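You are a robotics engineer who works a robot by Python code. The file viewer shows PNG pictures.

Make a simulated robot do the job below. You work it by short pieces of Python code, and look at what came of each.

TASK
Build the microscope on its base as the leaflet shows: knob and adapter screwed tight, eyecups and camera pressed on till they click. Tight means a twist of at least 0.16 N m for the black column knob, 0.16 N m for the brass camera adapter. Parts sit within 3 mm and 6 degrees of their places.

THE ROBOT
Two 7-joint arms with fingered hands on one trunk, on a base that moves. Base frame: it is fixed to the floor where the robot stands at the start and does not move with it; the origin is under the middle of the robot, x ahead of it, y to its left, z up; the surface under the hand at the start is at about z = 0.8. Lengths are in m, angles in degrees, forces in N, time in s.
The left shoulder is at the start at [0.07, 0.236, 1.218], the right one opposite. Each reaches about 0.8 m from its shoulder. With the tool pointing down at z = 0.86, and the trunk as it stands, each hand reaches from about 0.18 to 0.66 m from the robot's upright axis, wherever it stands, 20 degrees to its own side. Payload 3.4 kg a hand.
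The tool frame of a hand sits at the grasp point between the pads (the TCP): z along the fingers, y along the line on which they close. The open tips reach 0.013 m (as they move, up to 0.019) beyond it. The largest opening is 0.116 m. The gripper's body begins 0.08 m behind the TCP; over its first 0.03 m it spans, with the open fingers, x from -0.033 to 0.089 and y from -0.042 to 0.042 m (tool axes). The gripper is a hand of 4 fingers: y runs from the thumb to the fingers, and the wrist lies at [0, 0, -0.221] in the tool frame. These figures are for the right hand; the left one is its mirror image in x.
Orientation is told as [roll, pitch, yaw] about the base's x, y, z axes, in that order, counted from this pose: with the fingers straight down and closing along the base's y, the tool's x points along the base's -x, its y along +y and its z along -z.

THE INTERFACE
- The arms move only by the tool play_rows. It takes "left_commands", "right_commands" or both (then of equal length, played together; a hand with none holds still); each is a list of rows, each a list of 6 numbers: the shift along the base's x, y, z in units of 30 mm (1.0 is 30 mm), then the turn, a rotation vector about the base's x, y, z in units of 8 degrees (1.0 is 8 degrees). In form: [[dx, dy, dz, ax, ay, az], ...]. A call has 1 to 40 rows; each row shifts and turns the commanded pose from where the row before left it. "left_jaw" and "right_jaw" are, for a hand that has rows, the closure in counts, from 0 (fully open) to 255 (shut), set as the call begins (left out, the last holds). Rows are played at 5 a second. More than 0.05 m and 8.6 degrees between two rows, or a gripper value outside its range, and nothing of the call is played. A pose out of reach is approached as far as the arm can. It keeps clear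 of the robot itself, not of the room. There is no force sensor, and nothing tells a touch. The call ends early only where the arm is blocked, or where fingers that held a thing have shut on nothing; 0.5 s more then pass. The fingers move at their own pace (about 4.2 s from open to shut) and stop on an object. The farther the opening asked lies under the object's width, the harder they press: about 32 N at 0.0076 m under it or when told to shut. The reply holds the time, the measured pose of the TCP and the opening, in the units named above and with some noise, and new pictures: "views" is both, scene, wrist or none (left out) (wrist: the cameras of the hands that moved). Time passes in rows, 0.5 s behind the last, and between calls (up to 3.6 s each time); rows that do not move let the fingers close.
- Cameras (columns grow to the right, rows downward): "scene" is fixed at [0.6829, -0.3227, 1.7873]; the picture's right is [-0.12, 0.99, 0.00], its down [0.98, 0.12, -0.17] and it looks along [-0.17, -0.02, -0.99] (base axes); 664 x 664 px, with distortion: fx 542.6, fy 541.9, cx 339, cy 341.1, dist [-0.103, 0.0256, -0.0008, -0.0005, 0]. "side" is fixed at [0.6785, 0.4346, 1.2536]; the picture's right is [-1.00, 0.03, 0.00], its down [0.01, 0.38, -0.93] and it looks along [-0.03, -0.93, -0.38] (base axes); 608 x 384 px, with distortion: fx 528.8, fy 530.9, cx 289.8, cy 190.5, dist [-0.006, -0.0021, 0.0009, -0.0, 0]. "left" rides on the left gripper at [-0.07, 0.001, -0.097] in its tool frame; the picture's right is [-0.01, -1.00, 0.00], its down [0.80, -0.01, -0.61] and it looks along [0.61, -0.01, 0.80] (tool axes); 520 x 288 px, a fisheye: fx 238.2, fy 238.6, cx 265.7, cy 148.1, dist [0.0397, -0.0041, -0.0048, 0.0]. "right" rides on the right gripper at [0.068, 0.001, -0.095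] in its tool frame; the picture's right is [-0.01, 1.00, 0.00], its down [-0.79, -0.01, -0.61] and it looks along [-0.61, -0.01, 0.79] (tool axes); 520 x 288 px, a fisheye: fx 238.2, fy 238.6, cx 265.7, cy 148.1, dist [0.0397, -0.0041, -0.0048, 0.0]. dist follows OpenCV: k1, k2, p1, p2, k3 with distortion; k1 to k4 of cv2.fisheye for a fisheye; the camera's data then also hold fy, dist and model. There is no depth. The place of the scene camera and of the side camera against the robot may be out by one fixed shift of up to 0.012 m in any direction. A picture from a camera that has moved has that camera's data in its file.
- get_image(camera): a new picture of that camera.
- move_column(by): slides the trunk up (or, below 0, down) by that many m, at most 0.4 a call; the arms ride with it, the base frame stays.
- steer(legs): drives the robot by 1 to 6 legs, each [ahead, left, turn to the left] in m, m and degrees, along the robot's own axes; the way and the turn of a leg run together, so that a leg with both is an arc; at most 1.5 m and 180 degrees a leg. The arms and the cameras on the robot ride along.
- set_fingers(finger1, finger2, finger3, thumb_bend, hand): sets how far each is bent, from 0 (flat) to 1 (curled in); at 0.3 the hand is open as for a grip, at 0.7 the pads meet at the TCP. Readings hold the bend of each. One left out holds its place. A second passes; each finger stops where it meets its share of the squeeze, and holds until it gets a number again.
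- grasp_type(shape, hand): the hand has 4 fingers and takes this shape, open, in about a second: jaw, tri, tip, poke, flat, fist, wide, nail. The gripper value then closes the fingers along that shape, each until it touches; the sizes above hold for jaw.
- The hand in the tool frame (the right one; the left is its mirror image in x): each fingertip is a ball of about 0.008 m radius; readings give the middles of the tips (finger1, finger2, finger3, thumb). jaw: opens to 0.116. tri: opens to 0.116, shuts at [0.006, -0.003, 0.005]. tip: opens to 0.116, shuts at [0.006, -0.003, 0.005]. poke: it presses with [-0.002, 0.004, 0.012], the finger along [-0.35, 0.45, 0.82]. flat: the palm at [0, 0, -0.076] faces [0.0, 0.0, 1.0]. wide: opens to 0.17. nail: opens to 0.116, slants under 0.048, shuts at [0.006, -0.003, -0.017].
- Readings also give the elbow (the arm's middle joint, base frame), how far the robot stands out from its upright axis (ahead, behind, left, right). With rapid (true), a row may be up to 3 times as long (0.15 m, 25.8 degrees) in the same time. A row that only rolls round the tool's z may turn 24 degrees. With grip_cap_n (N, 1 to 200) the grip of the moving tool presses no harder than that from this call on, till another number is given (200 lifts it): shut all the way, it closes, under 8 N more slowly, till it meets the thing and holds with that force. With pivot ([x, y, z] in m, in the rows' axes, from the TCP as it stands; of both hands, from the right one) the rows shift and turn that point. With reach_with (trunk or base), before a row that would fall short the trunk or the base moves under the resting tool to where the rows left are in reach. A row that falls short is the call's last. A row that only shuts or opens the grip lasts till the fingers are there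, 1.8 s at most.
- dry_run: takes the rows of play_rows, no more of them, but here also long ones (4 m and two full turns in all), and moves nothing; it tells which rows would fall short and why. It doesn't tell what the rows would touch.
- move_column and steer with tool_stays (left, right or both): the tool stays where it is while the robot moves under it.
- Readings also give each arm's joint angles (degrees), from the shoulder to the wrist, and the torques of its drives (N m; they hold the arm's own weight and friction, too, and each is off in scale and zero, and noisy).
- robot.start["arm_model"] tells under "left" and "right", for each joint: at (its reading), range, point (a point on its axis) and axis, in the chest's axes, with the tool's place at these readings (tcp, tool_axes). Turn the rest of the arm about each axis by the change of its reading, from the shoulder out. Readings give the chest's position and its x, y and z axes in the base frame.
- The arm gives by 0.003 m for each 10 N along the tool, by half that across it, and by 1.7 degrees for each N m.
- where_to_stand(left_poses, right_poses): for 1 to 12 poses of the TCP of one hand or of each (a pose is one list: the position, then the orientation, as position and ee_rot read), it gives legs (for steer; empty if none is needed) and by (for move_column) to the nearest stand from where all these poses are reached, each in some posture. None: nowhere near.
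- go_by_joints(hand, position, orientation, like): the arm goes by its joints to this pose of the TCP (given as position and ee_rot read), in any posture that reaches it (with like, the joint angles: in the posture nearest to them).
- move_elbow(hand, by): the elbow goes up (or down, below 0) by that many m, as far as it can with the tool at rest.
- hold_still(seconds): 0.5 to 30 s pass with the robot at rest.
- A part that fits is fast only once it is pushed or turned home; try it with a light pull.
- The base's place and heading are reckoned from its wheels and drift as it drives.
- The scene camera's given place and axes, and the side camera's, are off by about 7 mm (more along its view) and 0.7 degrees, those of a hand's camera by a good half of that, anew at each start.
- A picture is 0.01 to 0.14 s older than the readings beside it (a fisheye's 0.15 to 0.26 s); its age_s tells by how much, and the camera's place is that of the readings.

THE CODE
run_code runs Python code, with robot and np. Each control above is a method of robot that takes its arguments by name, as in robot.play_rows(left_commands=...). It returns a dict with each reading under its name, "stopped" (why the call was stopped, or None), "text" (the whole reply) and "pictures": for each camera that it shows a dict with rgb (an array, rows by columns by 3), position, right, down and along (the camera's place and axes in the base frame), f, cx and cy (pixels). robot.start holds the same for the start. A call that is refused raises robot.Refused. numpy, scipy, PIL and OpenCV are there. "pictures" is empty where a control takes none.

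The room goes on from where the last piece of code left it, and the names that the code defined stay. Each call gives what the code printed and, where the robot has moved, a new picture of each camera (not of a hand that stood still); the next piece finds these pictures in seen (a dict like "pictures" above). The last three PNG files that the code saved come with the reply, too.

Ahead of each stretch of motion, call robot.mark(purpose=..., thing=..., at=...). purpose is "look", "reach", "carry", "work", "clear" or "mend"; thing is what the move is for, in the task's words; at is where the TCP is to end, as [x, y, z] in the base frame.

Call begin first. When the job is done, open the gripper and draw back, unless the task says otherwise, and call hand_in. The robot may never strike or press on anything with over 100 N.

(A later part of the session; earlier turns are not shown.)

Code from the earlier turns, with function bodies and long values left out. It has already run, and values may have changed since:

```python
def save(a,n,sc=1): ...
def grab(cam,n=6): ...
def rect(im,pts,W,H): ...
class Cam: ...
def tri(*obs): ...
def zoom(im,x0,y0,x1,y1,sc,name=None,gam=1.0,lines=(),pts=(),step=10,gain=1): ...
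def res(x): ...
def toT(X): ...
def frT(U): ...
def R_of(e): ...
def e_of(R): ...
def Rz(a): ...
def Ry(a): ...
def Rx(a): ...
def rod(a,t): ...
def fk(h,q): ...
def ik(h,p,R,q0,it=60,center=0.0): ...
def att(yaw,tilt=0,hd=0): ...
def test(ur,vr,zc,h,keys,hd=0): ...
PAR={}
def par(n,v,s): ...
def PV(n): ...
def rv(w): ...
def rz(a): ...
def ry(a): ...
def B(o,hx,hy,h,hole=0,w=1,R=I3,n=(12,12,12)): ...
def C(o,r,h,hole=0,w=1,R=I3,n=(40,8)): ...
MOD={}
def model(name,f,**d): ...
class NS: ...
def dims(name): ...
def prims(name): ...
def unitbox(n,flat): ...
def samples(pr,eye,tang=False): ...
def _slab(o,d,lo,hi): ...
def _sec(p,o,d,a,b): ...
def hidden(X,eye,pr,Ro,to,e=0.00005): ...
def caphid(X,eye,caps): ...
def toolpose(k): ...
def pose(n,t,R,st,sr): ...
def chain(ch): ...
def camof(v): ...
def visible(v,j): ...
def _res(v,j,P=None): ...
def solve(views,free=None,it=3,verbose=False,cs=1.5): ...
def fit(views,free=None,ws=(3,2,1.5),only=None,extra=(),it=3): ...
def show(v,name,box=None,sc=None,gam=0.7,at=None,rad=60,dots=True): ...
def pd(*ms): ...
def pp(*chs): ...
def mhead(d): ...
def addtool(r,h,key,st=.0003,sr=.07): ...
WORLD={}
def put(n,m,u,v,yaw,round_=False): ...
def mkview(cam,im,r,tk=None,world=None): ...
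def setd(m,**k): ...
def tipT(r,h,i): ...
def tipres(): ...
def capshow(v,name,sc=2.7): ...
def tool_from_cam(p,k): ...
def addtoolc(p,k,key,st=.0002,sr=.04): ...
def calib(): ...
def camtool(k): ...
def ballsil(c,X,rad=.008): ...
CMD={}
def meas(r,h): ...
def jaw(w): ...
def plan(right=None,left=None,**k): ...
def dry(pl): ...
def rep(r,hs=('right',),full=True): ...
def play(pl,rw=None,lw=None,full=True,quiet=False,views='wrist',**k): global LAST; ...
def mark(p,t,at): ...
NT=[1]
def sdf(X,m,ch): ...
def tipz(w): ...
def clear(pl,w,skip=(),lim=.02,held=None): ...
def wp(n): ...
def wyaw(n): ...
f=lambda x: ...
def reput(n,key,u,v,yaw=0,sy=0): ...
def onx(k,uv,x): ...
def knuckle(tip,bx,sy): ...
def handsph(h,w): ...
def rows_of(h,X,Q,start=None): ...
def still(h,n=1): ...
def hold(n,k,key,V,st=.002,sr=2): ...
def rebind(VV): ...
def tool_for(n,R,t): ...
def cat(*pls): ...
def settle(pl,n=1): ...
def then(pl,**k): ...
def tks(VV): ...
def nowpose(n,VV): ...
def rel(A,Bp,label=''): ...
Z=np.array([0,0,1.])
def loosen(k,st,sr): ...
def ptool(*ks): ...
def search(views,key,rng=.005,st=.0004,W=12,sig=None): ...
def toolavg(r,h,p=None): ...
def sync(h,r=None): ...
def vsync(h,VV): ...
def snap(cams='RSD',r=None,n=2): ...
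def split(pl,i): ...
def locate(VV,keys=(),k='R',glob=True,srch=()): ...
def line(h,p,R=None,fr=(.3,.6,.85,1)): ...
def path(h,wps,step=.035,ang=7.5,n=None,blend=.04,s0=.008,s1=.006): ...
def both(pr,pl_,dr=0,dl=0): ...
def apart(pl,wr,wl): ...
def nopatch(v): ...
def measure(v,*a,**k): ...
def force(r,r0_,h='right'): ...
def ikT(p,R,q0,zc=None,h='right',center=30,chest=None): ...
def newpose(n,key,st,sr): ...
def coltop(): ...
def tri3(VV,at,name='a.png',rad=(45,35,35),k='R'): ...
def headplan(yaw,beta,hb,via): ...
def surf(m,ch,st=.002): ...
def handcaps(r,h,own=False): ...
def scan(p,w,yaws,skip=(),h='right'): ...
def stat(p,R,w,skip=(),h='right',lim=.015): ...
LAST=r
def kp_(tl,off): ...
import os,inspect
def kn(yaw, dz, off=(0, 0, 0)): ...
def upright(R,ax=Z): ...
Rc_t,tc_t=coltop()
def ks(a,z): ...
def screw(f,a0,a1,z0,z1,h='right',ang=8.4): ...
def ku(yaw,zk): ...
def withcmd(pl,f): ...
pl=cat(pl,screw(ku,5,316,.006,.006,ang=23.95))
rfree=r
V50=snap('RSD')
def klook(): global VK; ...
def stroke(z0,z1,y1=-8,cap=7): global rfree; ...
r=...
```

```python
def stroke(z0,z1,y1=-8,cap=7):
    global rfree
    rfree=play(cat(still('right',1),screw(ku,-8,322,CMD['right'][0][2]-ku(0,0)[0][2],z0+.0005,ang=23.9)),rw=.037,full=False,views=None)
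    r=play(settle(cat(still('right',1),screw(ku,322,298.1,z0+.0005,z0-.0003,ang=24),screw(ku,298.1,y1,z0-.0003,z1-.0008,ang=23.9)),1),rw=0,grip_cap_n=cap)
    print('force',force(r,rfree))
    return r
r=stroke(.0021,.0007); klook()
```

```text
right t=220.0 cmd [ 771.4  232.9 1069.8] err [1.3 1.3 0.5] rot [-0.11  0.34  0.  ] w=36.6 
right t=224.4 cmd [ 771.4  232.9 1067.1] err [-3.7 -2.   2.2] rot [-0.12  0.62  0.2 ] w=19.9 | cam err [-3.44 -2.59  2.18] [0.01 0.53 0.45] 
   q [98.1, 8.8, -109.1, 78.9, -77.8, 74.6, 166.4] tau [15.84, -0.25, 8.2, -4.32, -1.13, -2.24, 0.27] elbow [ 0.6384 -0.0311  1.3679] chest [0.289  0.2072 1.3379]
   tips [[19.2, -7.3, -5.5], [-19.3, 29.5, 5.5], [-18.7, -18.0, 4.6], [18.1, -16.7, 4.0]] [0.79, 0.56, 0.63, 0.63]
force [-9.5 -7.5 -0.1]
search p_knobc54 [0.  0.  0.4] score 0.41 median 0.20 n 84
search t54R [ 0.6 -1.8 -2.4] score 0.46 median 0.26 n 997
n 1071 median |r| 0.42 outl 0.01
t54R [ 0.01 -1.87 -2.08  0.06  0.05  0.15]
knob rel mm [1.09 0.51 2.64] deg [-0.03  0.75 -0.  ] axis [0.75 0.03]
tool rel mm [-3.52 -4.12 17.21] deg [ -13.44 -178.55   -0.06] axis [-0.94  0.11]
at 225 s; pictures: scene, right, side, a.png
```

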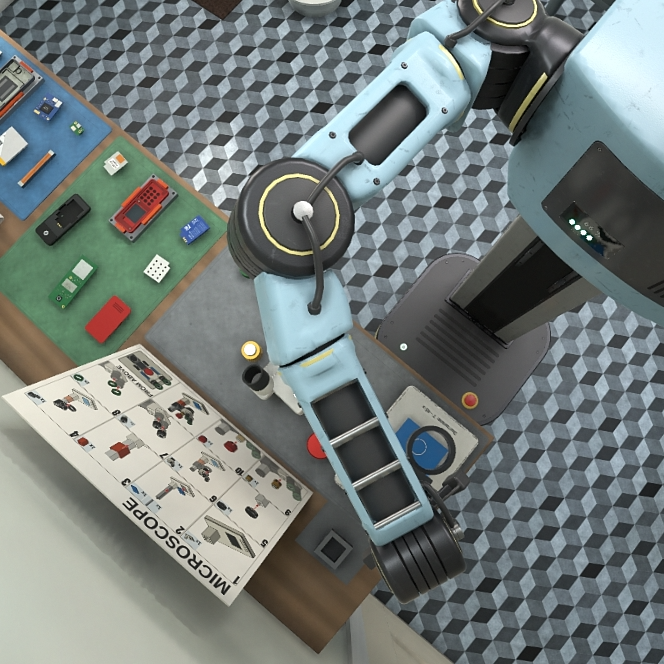

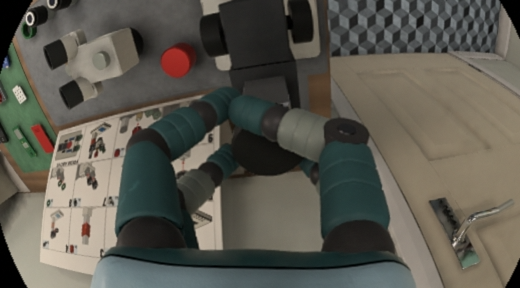

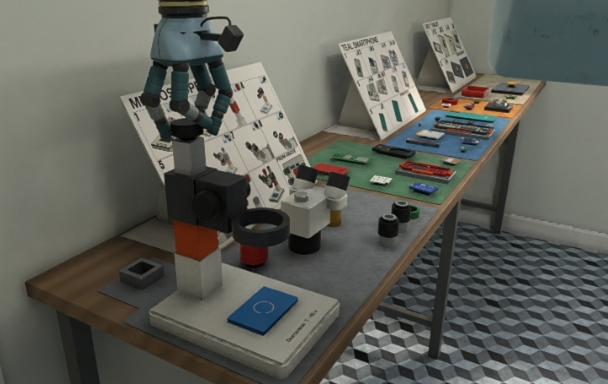

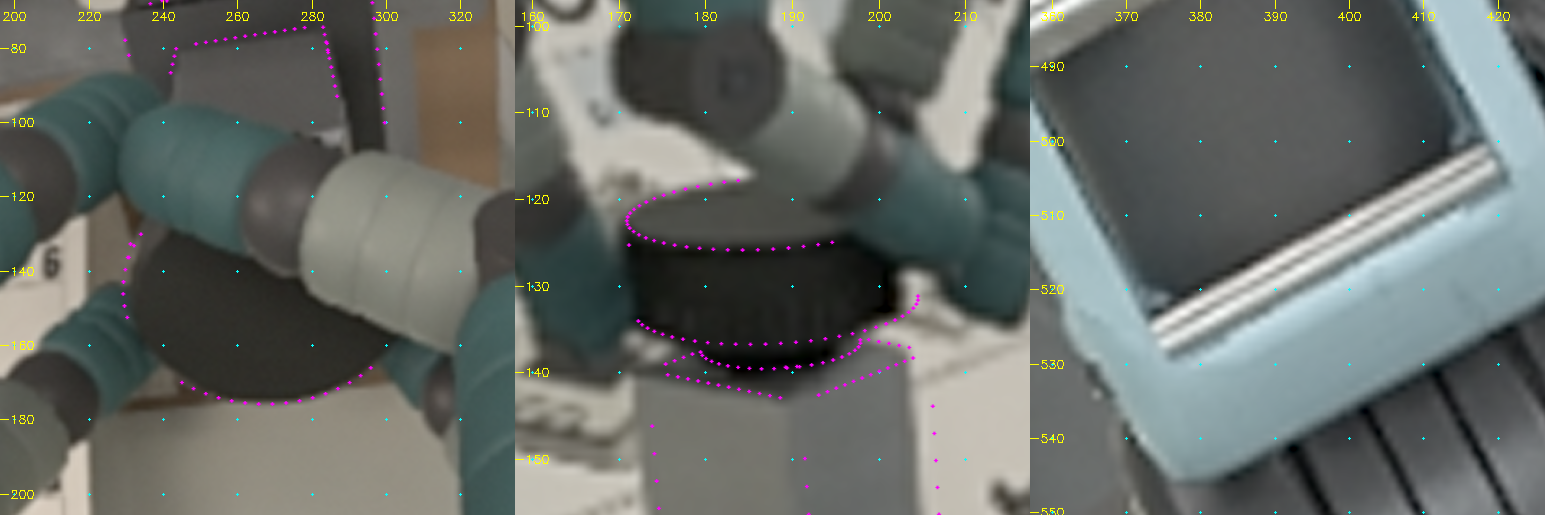

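```python
V54=VK
pp(WORLD['base'][1],WORLD['col'][1])
def refit(VV,names,st=.002,sr=1.,srch=(),k='R'):
    ks_=[]
    for n in names:
        key='p_%s_%d'%(n,NT[0]); newpose(n,key,st,sr); ks_.append(key)
        for n2,(m,ch) in list(WORLD.items()):
            if n2!=n: WORLD[n2]=(m,tuple(key if (c.startswith('p_'+n) and c!=ch[-1]) else c for c in ch))
    rebind(VV); locate(VV,ks_,k=k,glob=False,srch=['p_%s_%d'%(n,NT[0]) for n in srch]); return ks_
W_keep=dict(WORLD)
refit(V54,['base','col','knob'],srch=['col'])
print(WORLD)
pp(WORLD['base'][1],WORLD['col'][1],WORLD['knob'][1]); rel(nowpose('knob',V54),coltop(),'knob')
show(V54['D'],'a.png',box=(130,100,360,384)); tri3(V54,tc_t+Z*.015,'b.png',rad=(70,30,35))
```

```text
('tab', 'p_base') [772.42 232.79 802.67] [-0.    0.    1.02] sd [0.18 0.18 0.   0.   0.   0.04]
('tab', 'p_base', 'p_col6') [772.61 232.55 822.95] [-0.09 -0.3   1.06] sd [0.38 0.41 0.15 0.11 0.1  0.23]
search p_col_54 [ 1.5  0.6 -0.3] score 0.39 median 0.18 n 184
search t54R [ 0.  -1.9 -2.1] score 0.47 median 0.26 n 982
n 1893 median |r| 0.48 outl 0.04
t54R [ 1.42 -1.45 -1.91  0.02  0.15 -0.06]
{'base': ('base', ('tab', 'p_base_54')), 'col': ('col', ('tab', 'p_base_54', 'p_col_54')), 'hold': ('hold', ('tab', 'p_hold')), 'collar': ('collar', ('tab', 'p_base_54', 'p_collar4')), 'plate': ('plate', ('tab', 'p_base_54', 'p_plate4')), 'car': ('car', ('tab', 'p_base_54', 'p_car4')), 'knob': ('knob2', ('tab', 'p_base_54', 'p_col_54', 'p_knob_54')), 'ep1': ('ep', ('tab', 'p_ep1b')), 'ep2': ('ep', ('tab', 'p_ep2')), 'cup1': ('cup', ('tab', 'p_cup1')), 'cup2': ('cup', ('@L', 'g_cup2')), 'adp': ('adp', ('tab', 'p_adp2')), 'cam': ('cam', ('tab', 'p_cam')), 'head': ('head', ('tab', 'p_head3')), 'leaf': ('leaf', ('tab', 'p_leaf'))}
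('tab', 'p_base_54') [771.45 233.21 802.37] [0.01 0.75 0.83] sd [0.08 0.14 0.07 0.05 0.03 0.05]
('tab', 'p_base_54', 'p_col_54') [772.16 232.08 823.04] [-0.56  0.44  1.37] sd [1.22 1.04 0.18 0.29 0.34 0.64]
('tab', 'p_base_54', 'p_col_54', 'p_knob_54') [ 774.24  234.59 1052.25] [-0.44  0.03  1.36] sd [0.34 0.27 0.21 0.49 0.46 1.  ]
knob rel mm [0.34 0.26 2.19] deg [ 0.11 -0.41 -0.01] axis [-0.41 -0.11]
at 225 s; pictures: a.png, b.png
```

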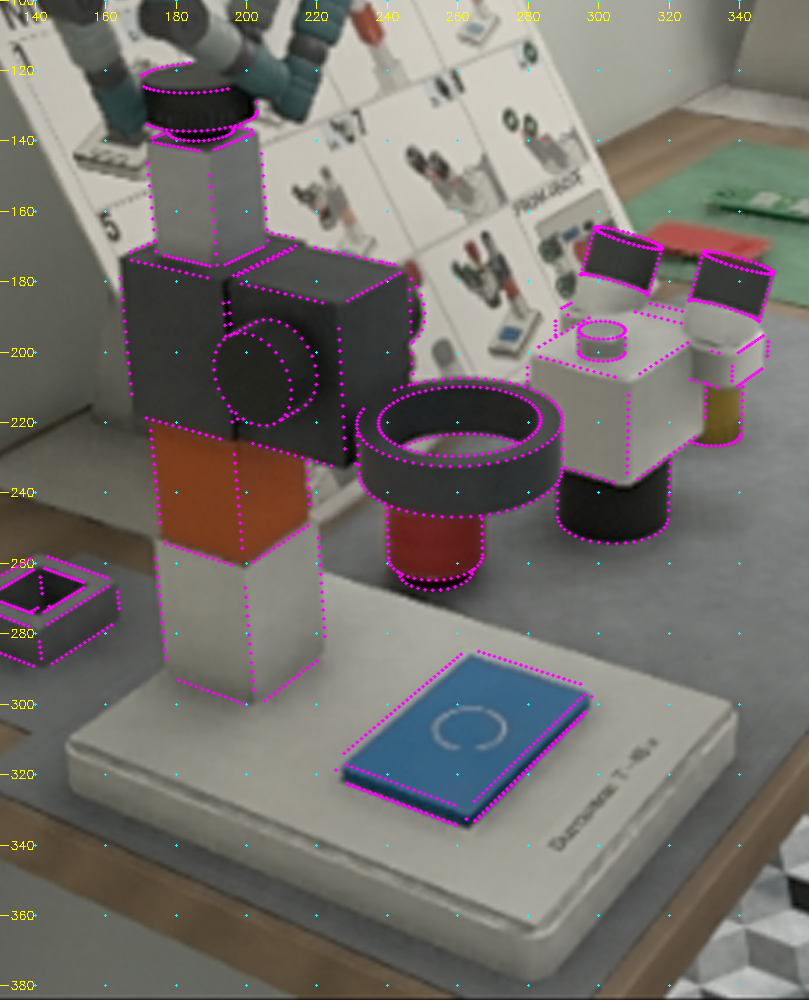

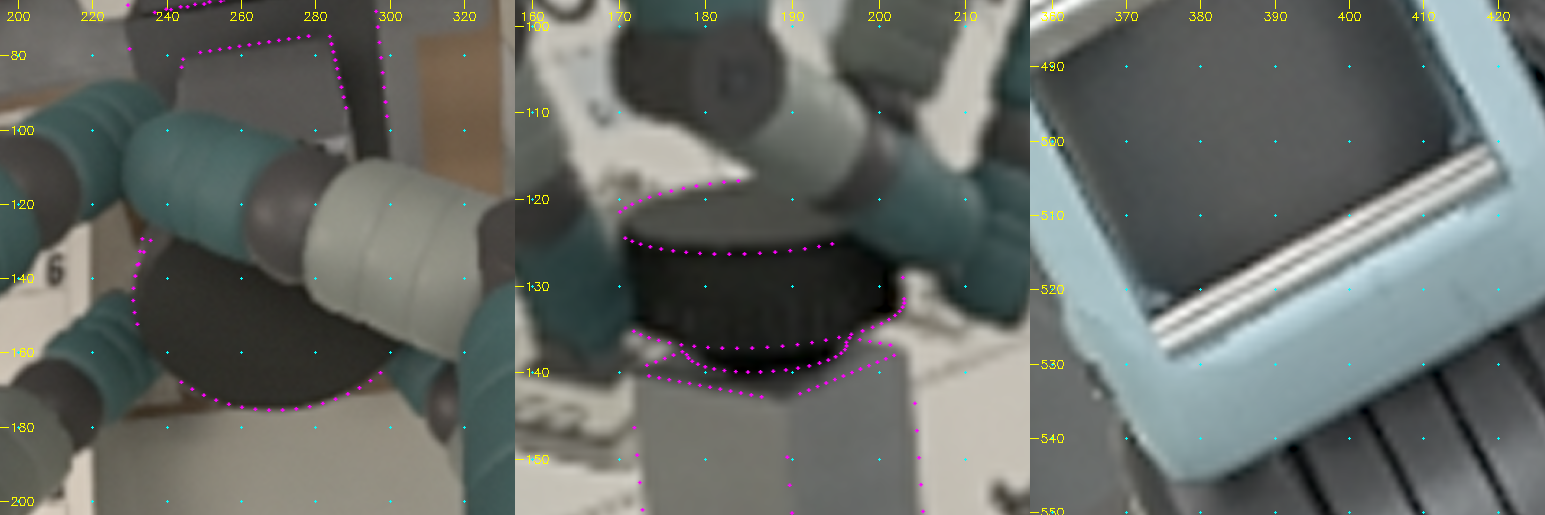

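```python
WORLD.update(W_keep); rebind(V54)
p0,R0=CMD['right']; pc=ku(-8,.0025)[0]
mark('mend','black column knob',pc)
pl=line('right',pc+R0@np.array([.0075,-.002,0])+Z*.002,R0,fr=(.45,.75,.9,1,1,1,1,1,1))
pl=withcmd(pl,lambda:line('right',pc,R0,fr=(.15,.4,.7,1,1,1)))
r=play(pl,rw=.044); print(force(r,rfree))
klook(); show(VK['D'],'b.png',box=(130,100,360,384))
```

```text
right t=229.9 cmd [ 771.4  232.9 1069.7] err [0.1 2.2 1.3] rot [ 0.06  0.4  -0.1 ] w=44.5 | cam err [ 0.57  1.64 -0.01] [0.07 0.26 0.11] 
   q [98.4, 8.7, -108.9, 79.0, -77.9, 74.5, 167.0] tau [13.48, 1.04, 5.56, -1.52, 0.07, 0.08, -0.03] elbow [ 0.6395 -0.0326  1.3699] chest [0.2915 0.2098 1.3372]
   tips [[19.0, 30.5, 4.5], [-18.6, 30.3, 4.4], [-19.4, -29.9, 4.3], [19.2, -30.7, 3.9]] [0.55, 0.55, 0.55, 0.55]
[-0.4  0.4  0.2]
search p_knobc55 [ 0.   0.  -0.4] score 0.45 median 0.20 n 67
search t55R [ 0.6 -2.1 -0.9] score 0.45 median 0.24 n 1081
n 1139 median |r| 0.44 outl 0.03
t55R [ 0.4  -2.2  -0.62  0.07 -0.02  0.01]
knob rel mm [1.3  0.39 2.12] deg [-0.14  0.91 -0.  ] axis [0.91 0.14]
tool rel mm [ 0.82 -0.35 19.72] deg [ -14.14 -178.82   -0.29] axis [-0.6   0.23]
at 230 s; pictures: scene, right, side, a.png, b.png
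```

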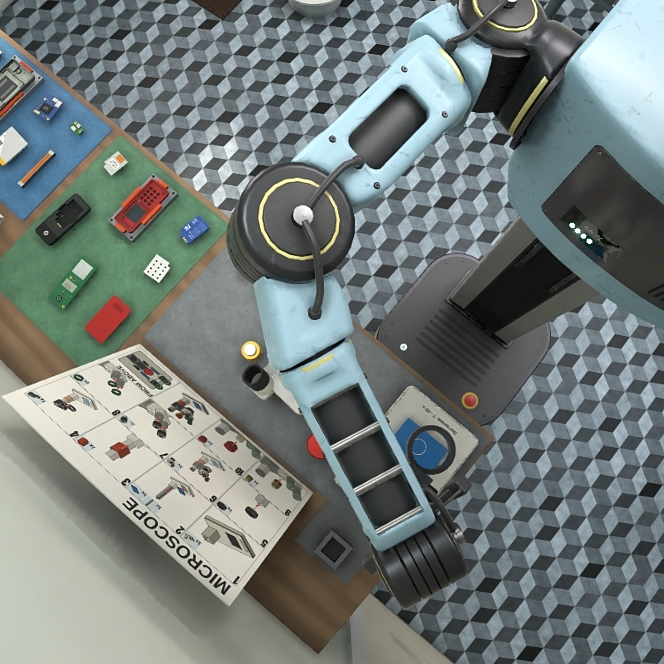

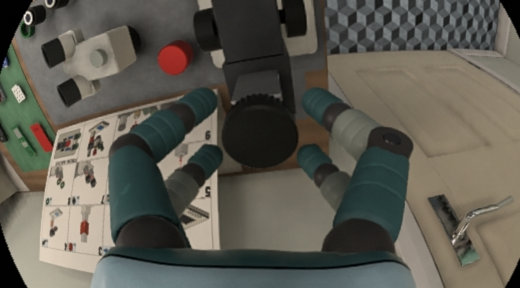

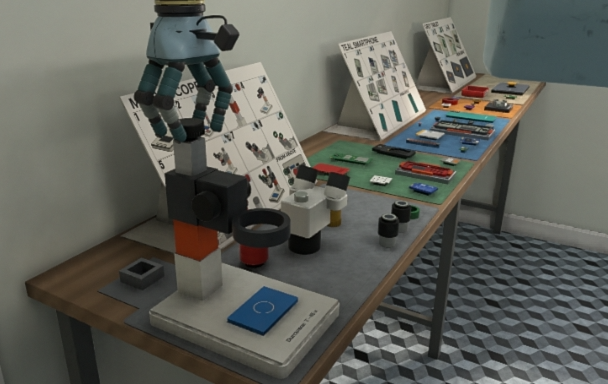

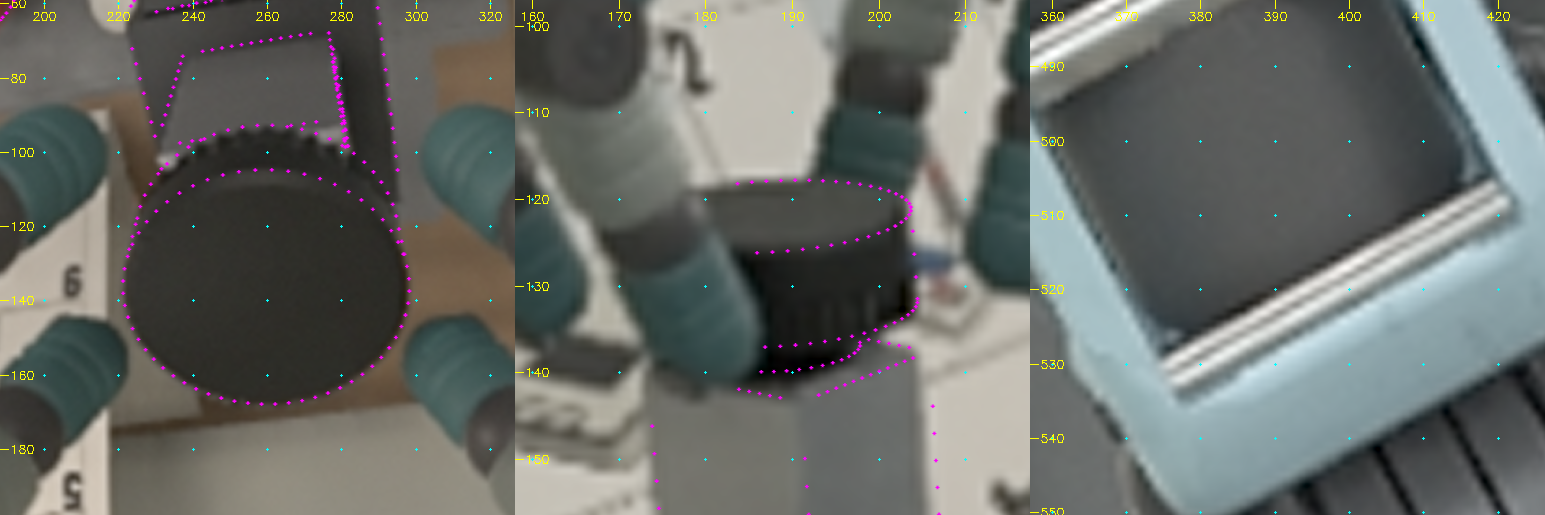

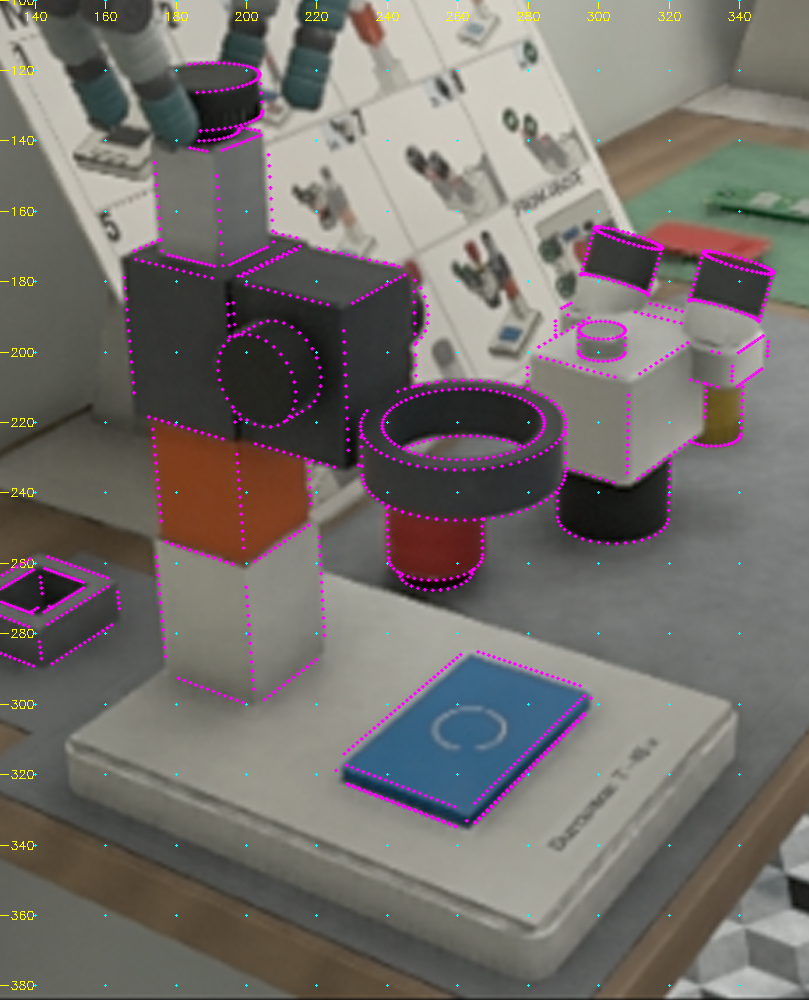

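```python
def tau7(h='right',n=6):
    o=[]
    for i in range(n):
        g=robot.get_image(camera='side')
        if h+'_joint torques' not in g: return LAST[h+'_joint torques'][6]
        o.append(g[h+'_joint torques'][6])
    return o
tc_t=tc_t+[.0007,.0004,0]
rfree=play(screw(ku,-8,63,.0025,.0022,ang=23.9),rw=.037,full=False,views=None); print(tau7())
r=play(still('right',2),rw=.021,grip_cap_n=14); print(tau7(),force(r,rfree))
im0=grab('right',2)['rgb']
r=play(settle(screw(ku,63,53,.0022,.002,ang=5),1)); print(tau7(),force(r,rfree))
im1=grab('right',2)['rgb']
save(np.hstack([zoom(a,200,70,320,180,6,gam=.5) for a in (im0,im1)]),'a.png')
```

```text
right t=231.2 cmd [ 772.1  233.3 1069.4] err [0.2 1.  1. ] rot [-0.4   0.54 -0.1 ] w=36.0 
-0.05
right t=232.8 cmd [ 772.1  233.3 1069.4] err [ 0.7  1.8 -0.1] rot [-0.31  0.49 -0.2 ] w=24.1 | cam err [0.75 2.65 0.01] [-0.47  0.36  0.  ] 
   q [95.6, 9.0, -105.4, 78.3, -81.4, 77.4, 96.4] tau [14.66, 0.87, 6.29, -1.34, -0.03, 0.08, 0.01] elbow [ 0.6401 -0.0336  1.3542] chest [0.2918 0.2099 1.3372]
   tips [[19.5, 18.0, 4.0], [-18.9, 17.6, 4.0], [-19.3, -17.6, 4.1], [18.3, -18.5, 4.5]] [0.63, 0.63, 0.63, 0.62]
0.01 [ 0.   0.3 -3.5]
right t=234.1 cmd [ 772.1  233.3 1069.2] err [ 0.7  1.2 -0.1] rot [-0.32  0.24  1.4 ] w=24.5 | cam err [ 0.53  0.46 -0.24] [-0.13  0.31  1.43] 
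   q [95.7, 9.0, -105.6, 78.4, -81.3, 77.0, 104.9] tau [14.49, 0.72, 6.74, -2.51, 0.05, -0.51, 0.69] elbow [ 0.6405 -0.0338  1.3602] chest [0.291  0.2082 1.3372]
   tips [[18.6, 16.9, 4.9], [-18.9, 17.6, 4.0], [-19.3, -17.6, 4.1], [18.3, -18.5, 4.5]] [0.64, 0.63, 0.64, 0.62]
0.69 [-1.1 -2.  -2.8]
at 234 s; pictures: scene, right, side, a.png
```

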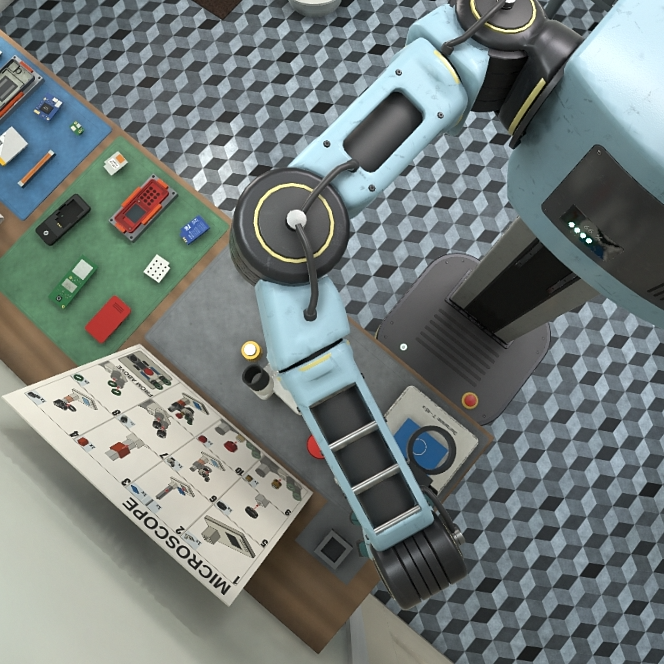

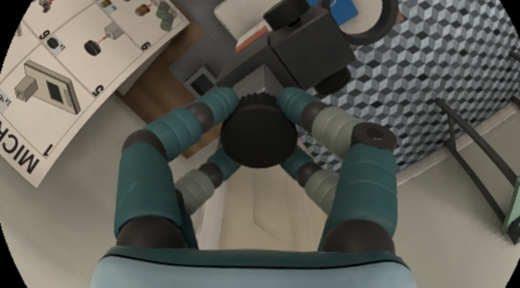

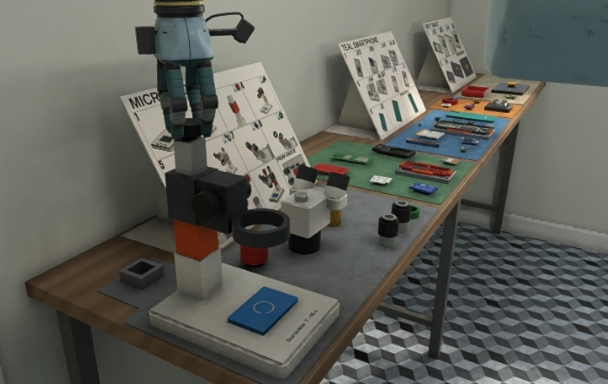

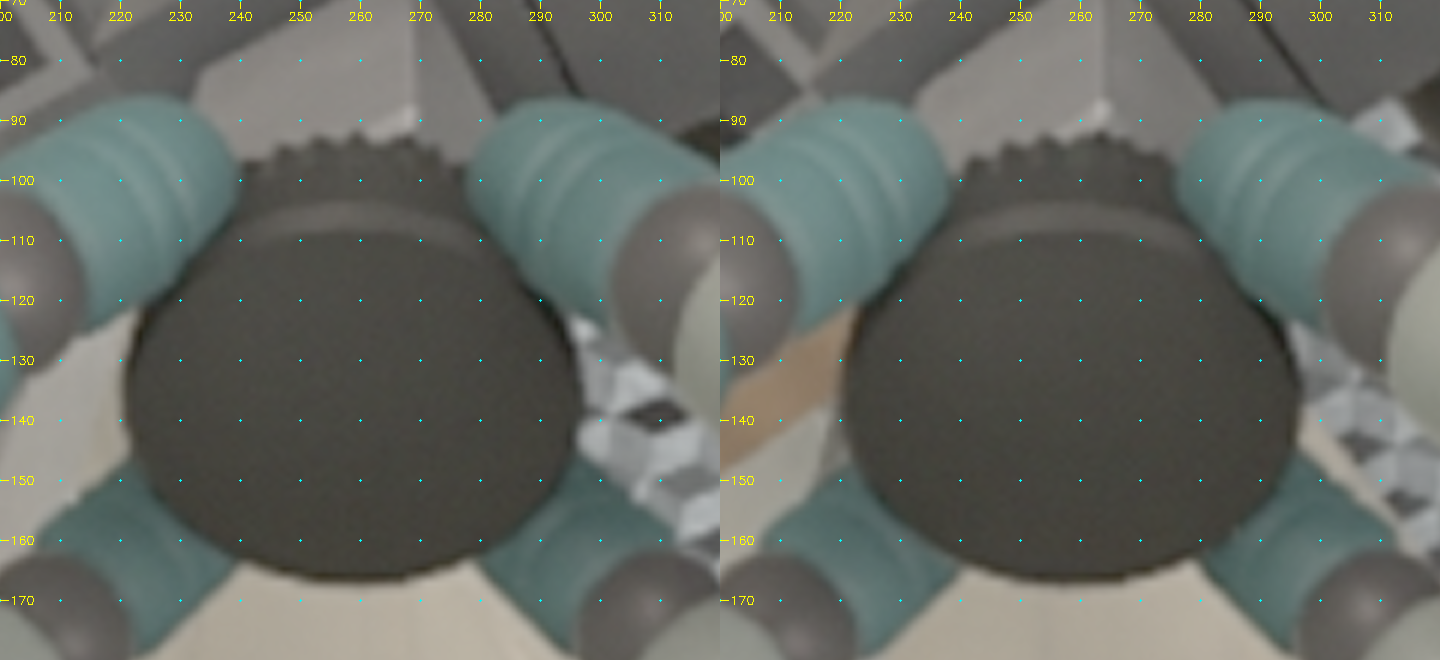

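```python
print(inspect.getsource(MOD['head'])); pd('head','car'); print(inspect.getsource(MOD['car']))
Rh,th=chain(WORLD['head'][1]); Rcar,tcar=chain(WORLD['car'][1]); dc=dims('car')
ring=tcar+Rcar@np.array([dc.rx,0,0]); print('ring',ring,th)
for yp in (268,88):
    for gx,gz in ((.007,.078),):
        pg=th+Rh@np.array([gx,0,gz]); q=np.array(LAST['right_joint angles']); 
        for y in np.linspace(53,yp,6): o=ikT(pg,att(y),q); q=o[0]
        print(yp,'pick',o,stat(pg,att(yp),.075))
        pr_=np.r_[ring[:2],.922]+Rz(1)@np.array([gx,0,gz])
        for y in np.linspace(yp,yp-87,4): o=ikT(pr_,att(y),q); q=o[0]
        print('   seat',o,stat(pr_,att(yp-87),.075,lim=.03)); print('   above',ikT(pr_+Z*.06,att(yp-87),q))
```

```text
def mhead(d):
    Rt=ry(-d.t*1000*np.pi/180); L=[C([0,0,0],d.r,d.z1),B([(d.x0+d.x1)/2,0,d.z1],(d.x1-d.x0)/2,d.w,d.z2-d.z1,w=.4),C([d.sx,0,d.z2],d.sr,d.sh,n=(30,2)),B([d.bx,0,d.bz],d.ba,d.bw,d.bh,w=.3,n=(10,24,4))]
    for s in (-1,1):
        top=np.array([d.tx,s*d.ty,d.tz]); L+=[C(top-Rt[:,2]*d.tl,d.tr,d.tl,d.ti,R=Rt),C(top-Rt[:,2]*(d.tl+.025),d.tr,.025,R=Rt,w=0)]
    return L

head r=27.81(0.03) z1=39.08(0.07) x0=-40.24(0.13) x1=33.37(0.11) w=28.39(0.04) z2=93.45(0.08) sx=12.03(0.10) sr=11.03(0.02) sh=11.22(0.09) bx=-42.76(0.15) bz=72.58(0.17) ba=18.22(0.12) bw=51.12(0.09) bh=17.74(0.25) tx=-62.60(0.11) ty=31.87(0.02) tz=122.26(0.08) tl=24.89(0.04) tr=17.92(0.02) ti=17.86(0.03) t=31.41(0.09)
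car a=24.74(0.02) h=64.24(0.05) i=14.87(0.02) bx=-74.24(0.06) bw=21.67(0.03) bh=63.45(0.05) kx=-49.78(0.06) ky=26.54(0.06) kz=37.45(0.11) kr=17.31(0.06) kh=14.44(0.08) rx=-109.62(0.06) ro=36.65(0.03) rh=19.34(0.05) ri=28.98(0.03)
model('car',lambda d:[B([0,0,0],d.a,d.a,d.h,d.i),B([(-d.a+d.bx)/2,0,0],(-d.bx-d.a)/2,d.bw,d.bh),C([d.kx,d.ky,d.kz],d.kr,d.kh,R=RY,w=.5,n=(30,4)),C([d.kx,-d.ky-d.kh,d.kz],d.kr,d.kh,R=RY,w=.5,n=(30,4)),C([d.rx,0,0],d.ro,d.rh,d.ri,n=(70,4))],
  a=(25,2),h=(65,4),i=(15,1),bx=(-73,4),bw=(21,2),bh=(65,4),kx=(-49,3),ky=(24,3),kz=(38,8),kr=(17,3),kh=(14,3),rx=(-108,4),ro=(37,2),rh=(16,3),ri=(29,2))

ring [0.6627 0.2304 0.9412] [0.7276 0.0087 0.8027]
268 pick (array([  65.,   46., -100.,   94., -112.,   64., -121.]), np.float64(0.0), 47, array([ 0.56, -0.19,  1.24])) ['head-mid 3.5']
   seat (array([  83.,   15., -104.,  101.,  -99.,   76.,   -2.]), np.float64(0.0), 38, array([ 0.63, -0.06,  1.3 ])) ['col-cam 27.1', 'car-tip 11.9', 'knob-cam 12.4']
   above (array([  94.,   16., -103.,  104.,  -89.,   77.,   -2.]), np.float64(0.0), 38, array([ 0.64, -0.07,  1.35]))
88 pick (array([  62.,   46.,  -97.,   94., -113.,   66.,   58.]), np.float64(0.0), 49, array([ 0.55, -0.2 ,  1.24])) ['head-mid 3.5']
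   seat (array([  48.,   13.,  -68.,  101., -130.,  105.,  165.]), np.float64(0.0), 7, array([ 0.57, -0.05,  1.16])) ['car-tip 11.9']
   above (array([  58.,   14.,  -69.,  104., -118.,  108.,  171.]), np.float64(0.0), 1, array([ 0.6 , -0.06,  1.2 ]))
at 234 s; pictures: none, as the robot has not moved
```

```python
Rh,th=chain(WORLD['head'][1]); hy=wyaw('head'); GH=np.array([.008,0,.079]); pg=th+Rh@GH
p0,R0=CMD['right']
pl=line('right',p0,att(58),fr=(.5,1))
pl=then(pl,right=[(p0+Z*.035,att(75)),((.745,.15,1.105),att(140)),((.73,.05,1.06),att(215)),(pg+Z*.10,att(hy+174)),(pg+Z*.045,att(hy+180))],step=.03,ang=8.4,s0=.008)
pl=settle(pl,3); clear(pl,.06); clear(pl,.08); dry(pl)
```

```text
right clear: ['col-tip 18.8mm@2.0', 'knob-tip 13.0mm@3.5', 'head-tip 16.9mm@32.2']
right clear: ['knob-tip 18.4mm@12.5', 'head-tip 19.5mm@32.0']
35 rows every row is in reach
right fingertips at the last pose, as now bent (base frame): [[0.644, -0.38, 0.923], [0.623, -0.411, 0.923], [0.593, -0.39, 0.923], [0.615, -0.359, 0.923]]
at 234 s; pictures: scene, side
```

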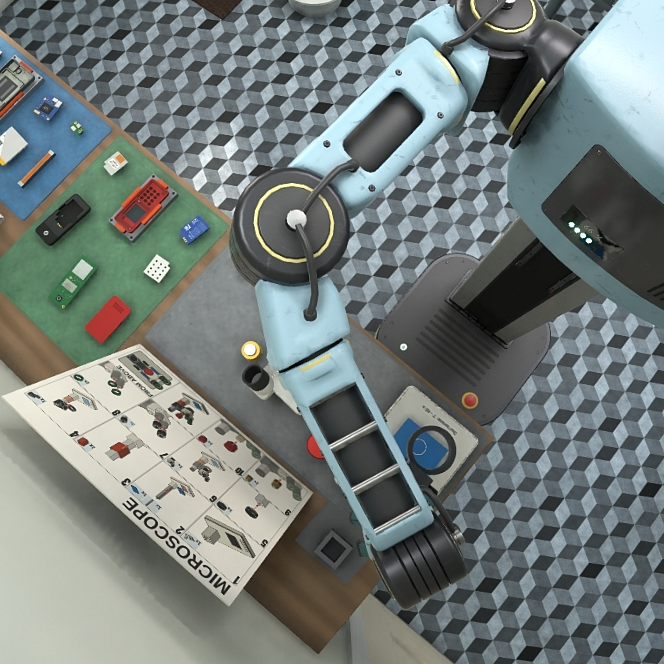

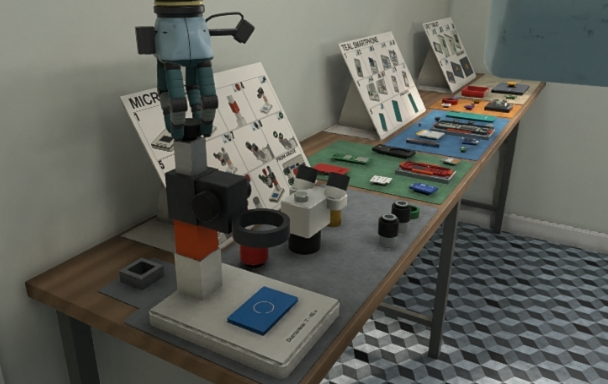

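```python
pl=line('right',p0+Z*.0006,att(54.3),fr=(.4,.7,1))
pl=then(pl,right=[(p0+Z*.035,att(70)),((.745,.15,1.108),att(140)),((.73,.05,1.06),att(215)),(pg+Z*.10,att(hy+174)),(pg+Z*.045,att(hy+180))],step=.03,ang=8.4,s0=.008)
pl=settle(pl,3)
mark('reach','head',pg)
r=play(pl,rw=.076,grip_cap_n=30)
V56=snap('RSD'); refit(V56,['head','col','car','collar','knob'],.001,.7); locate(V56,[WORLD[n][1][-1] for n in ('head','col','car','collar','knob')],glob=True)
for n in ('head','col','car','collar','knob'): pp(WORLD[n][1])
show(V56['R'],'a.png'); show(V56['D'],'b.png',box=(130,90,430,384))
```

```text
right t=243.0 cmd [728.   16.6 926.7] err [0.8 2.3 0.3] rot [ 0.1  -0.    0.13] w=74.3 | cam err [0.37 2.53 0.4 ] [ 0.01 -0.04  0.16] 
   q [83.4, 46.4, -115.9, 101.9, -102.2, 61.0, -116.6] tau [10.91, -0.12, 5.25, 0.35, 0.08, 0.03, -0.01] elbow [ 0.572  -0.2016  1.3004] chest [0.2909 0.208  1.3374]
   tips [[19.0, 45.8, 4.4], [-18.8, 45.2, 4.4], [-18.3, -45.7, 3.8], [19.5, -46.3, 4.2]] [0.44, 0.44, 0.44, 0.45]
search t56R [-0.6 -1.8 -1.2] score 0.41 median 0.19 n 518
n 1899 median |r| 0.37 outl 0.01
t56R [-0.94 -1.78 -1.09 -0.06 -0.02  0.15]
search t56R [-0.9 -1.5 -0.8] score 0.42 median 0.19 n 515
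n 1898 median |r| 0.36 outl 0.01
n 68240 median |r| 0.33 outl 0.02
t56R [-0.9  -1.51 -0.94 -0.06 -0.02  0.16]
('tab', 'p_head_56') [727.76   8.69 802.73] [ 0.02 -0.1  88.21] sd [0.23 0.29 0.14 0.1  0.09 0.1 ]
('tab', 'p_base', 'p_col_56') [773.1  232.68 822.99] [-0.16 -0.23  0.78] sd [0.76 0.78 0.21 0.22 0.22 0.43]
('tab', 'p_base', 'p_car_56') [772.75 233.19 941.95] [ 0.08 -0.24  0.86] sd [0.06 0.1  0.1  0.08 0.05 0.06]
('tab', 'p_base', 'p_collar_56') [772.57 232.29 886.16] [-0.63 -0.16  1.1 ] sd [0.24 0.21 0.96 0.55 0.55 0.44]
('tab', 'p_base', 'p_col_56', 'p_knob_56') [ 772.58  233.07 1051.97] [-0.1  -0.5   0.79] sd [0.2  0.24 0.25 0.35 0.33 0.7 ]
at 243 s; pictures: scene, right, side, a.png, b.png
```

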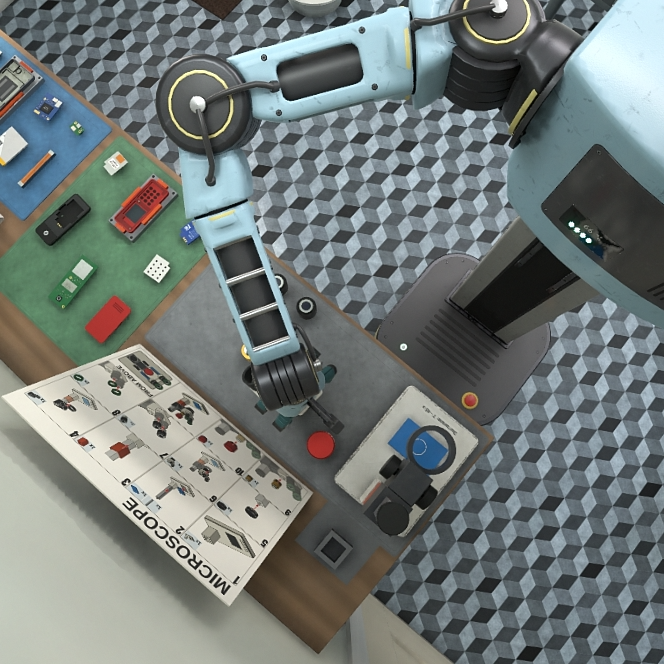

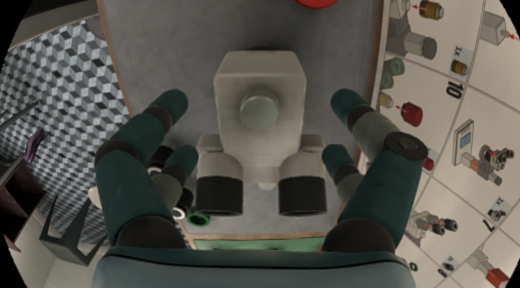

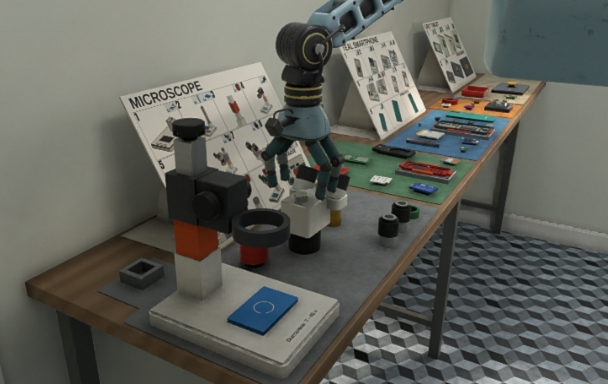

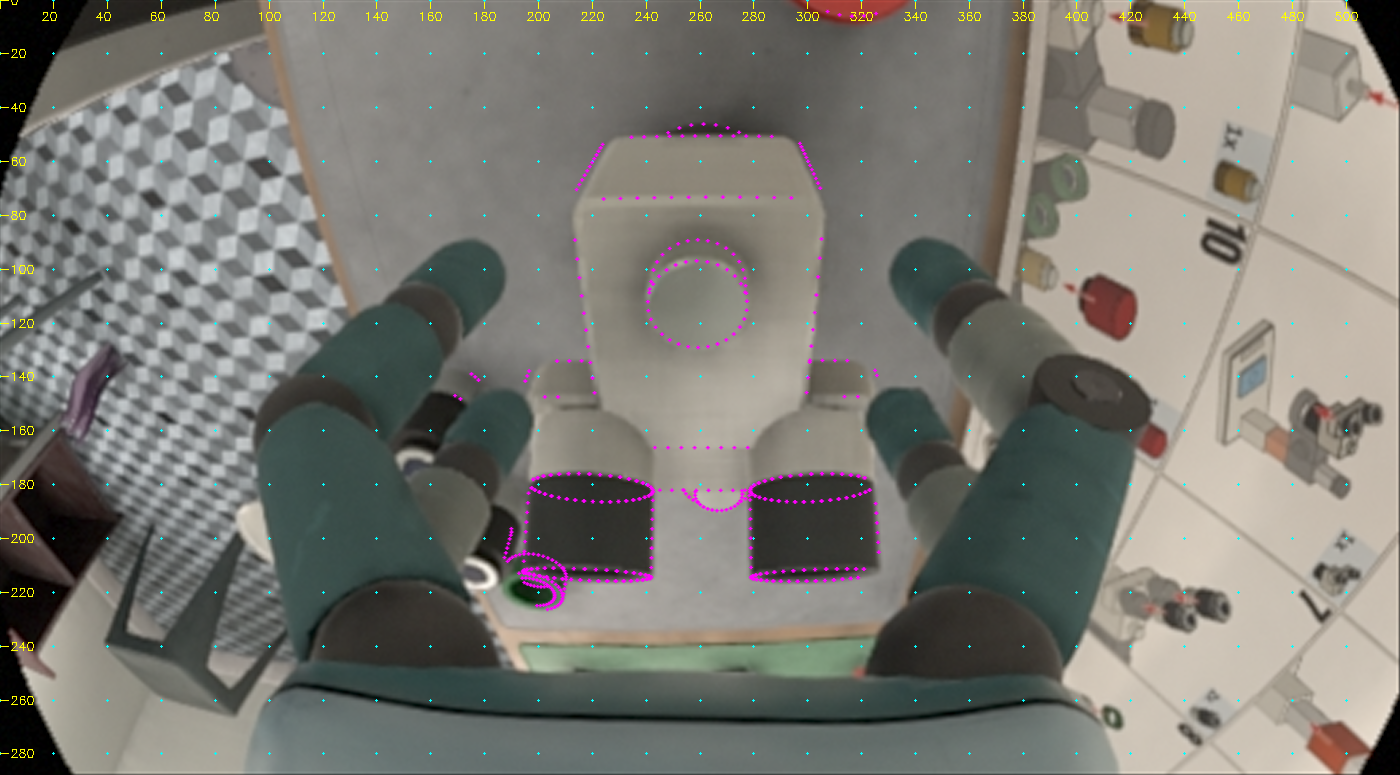

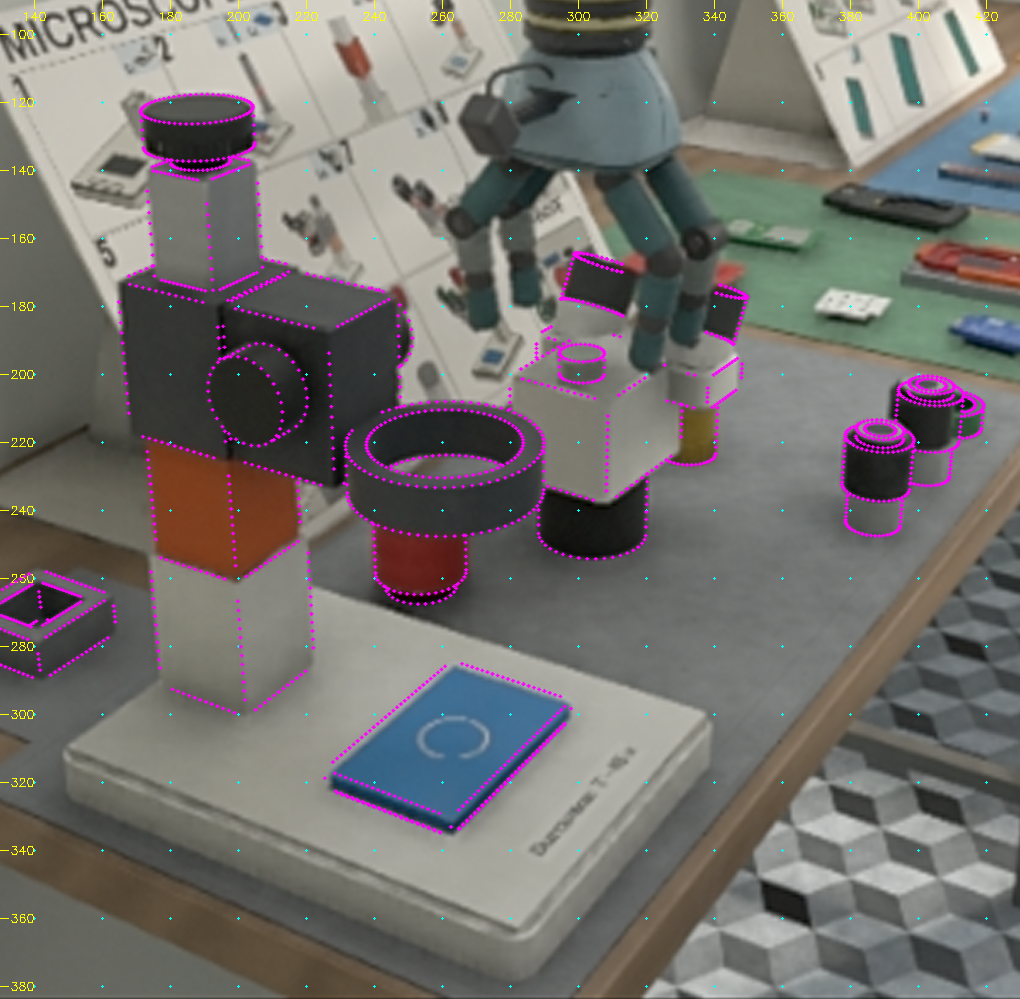

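```python
vsync('right',V56)
Rh,th=chain(WORLD['head'][1]); hy=wyaw('head'); pg=th+Rz(hy)@(GH+[0,0,.001])
pl=plan(right=[(pg+Z*.03,att(hy+180)),(pg,att(hy+180))],step=.012,s0=.005,s1=.003); clear(pl,.075)
r=play(pl); rfree=r
r=play(still('right',2),rw=0,grip_cap_n=30)
V57=snap('RSD'); refit(V57,['head'],.001,1.); pp(WORLD['head'][1]); rel(toolpose(V57['R']['tk']['R']),nowpose('head',V57))
tri3(V57,pg,rad=(130,60,50))
```

```text
vsync [-0.31  0.89 -0.59] [ 0.   -0.04  0.3 ]
right clear: ['head-mid 4.5mm@7.0']
right t=245.1 cmd [728.   16.7 882.7] err [1.6 0.2 0.7] rot [ 0.1  -0.   -0.11] w=74.3 | cam err [-0.36  0.98 -0.08] [ 0.04 -0.03 -0.01] 
   q [78.0, 43.0, -116.9, 95.6, -104.5, 56.3, -117.2] tau [11.31, 1.13, 5.01, 0.66, 0.09, 0.02, 0.01] elbow [ 0.5788 -0.1852  1.2798] chest [0.2909 0.2078 1.3374]
   tips [[19.0, 45.8, 4.4], [-18.8, 45.2, 4.4], [-18.3, -45.7, 3.8], [19.5, -46.3, 4.2]] [0.44, 0.44, 0.44, 0.45]
right t=247.1 cmd [728.   16.7 882.7] err [ 1.3 -0.   0.5] rot [-0.   -0.1  -0.21] w=51.5 | cam err [-0.74  0.83 -0.31] [-0.02 -0.11 -0.06] 
   q [78.0, 42.9, -117.0, 95.6, -104.7, 56.3, -117.0] tau [12.25, 0.27, 5.92, 0.03, -0.09, -0.18, -0.04] elbow [ 0.5768 -0.1855  1.2775] chest [0.2906 0.2078 1.3373]
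   tips [[19.8, 33.1, 3.6], [-19.4, 33.9, 3.8], [-20.2, -32.0, 3.7], [18.3, -33.2, 2.8]] [0.52, 0.52, 0.53, 0.51]
search t57R [-0.6 -0.  -0. ] score 0.36 median 0.11 n 164
n 389 median |r| 0.33 outl 0.0
t57R [-0.01 -0.05  0.13 -0.    0.05  0.08]
('tab', 'p_head_57') [728.05   9.02 802.8 ] [ 0.48  0.07 87.96] sd [0.17 0.18 0.11 0.11 0.12 0.17]
 rel mm [ 8.68  0.17 80.06] deg [179.86   0.32  -0.77] axis [-0.49 -0.14]
at 247 s; pictures: scene, right, side, a.png
```

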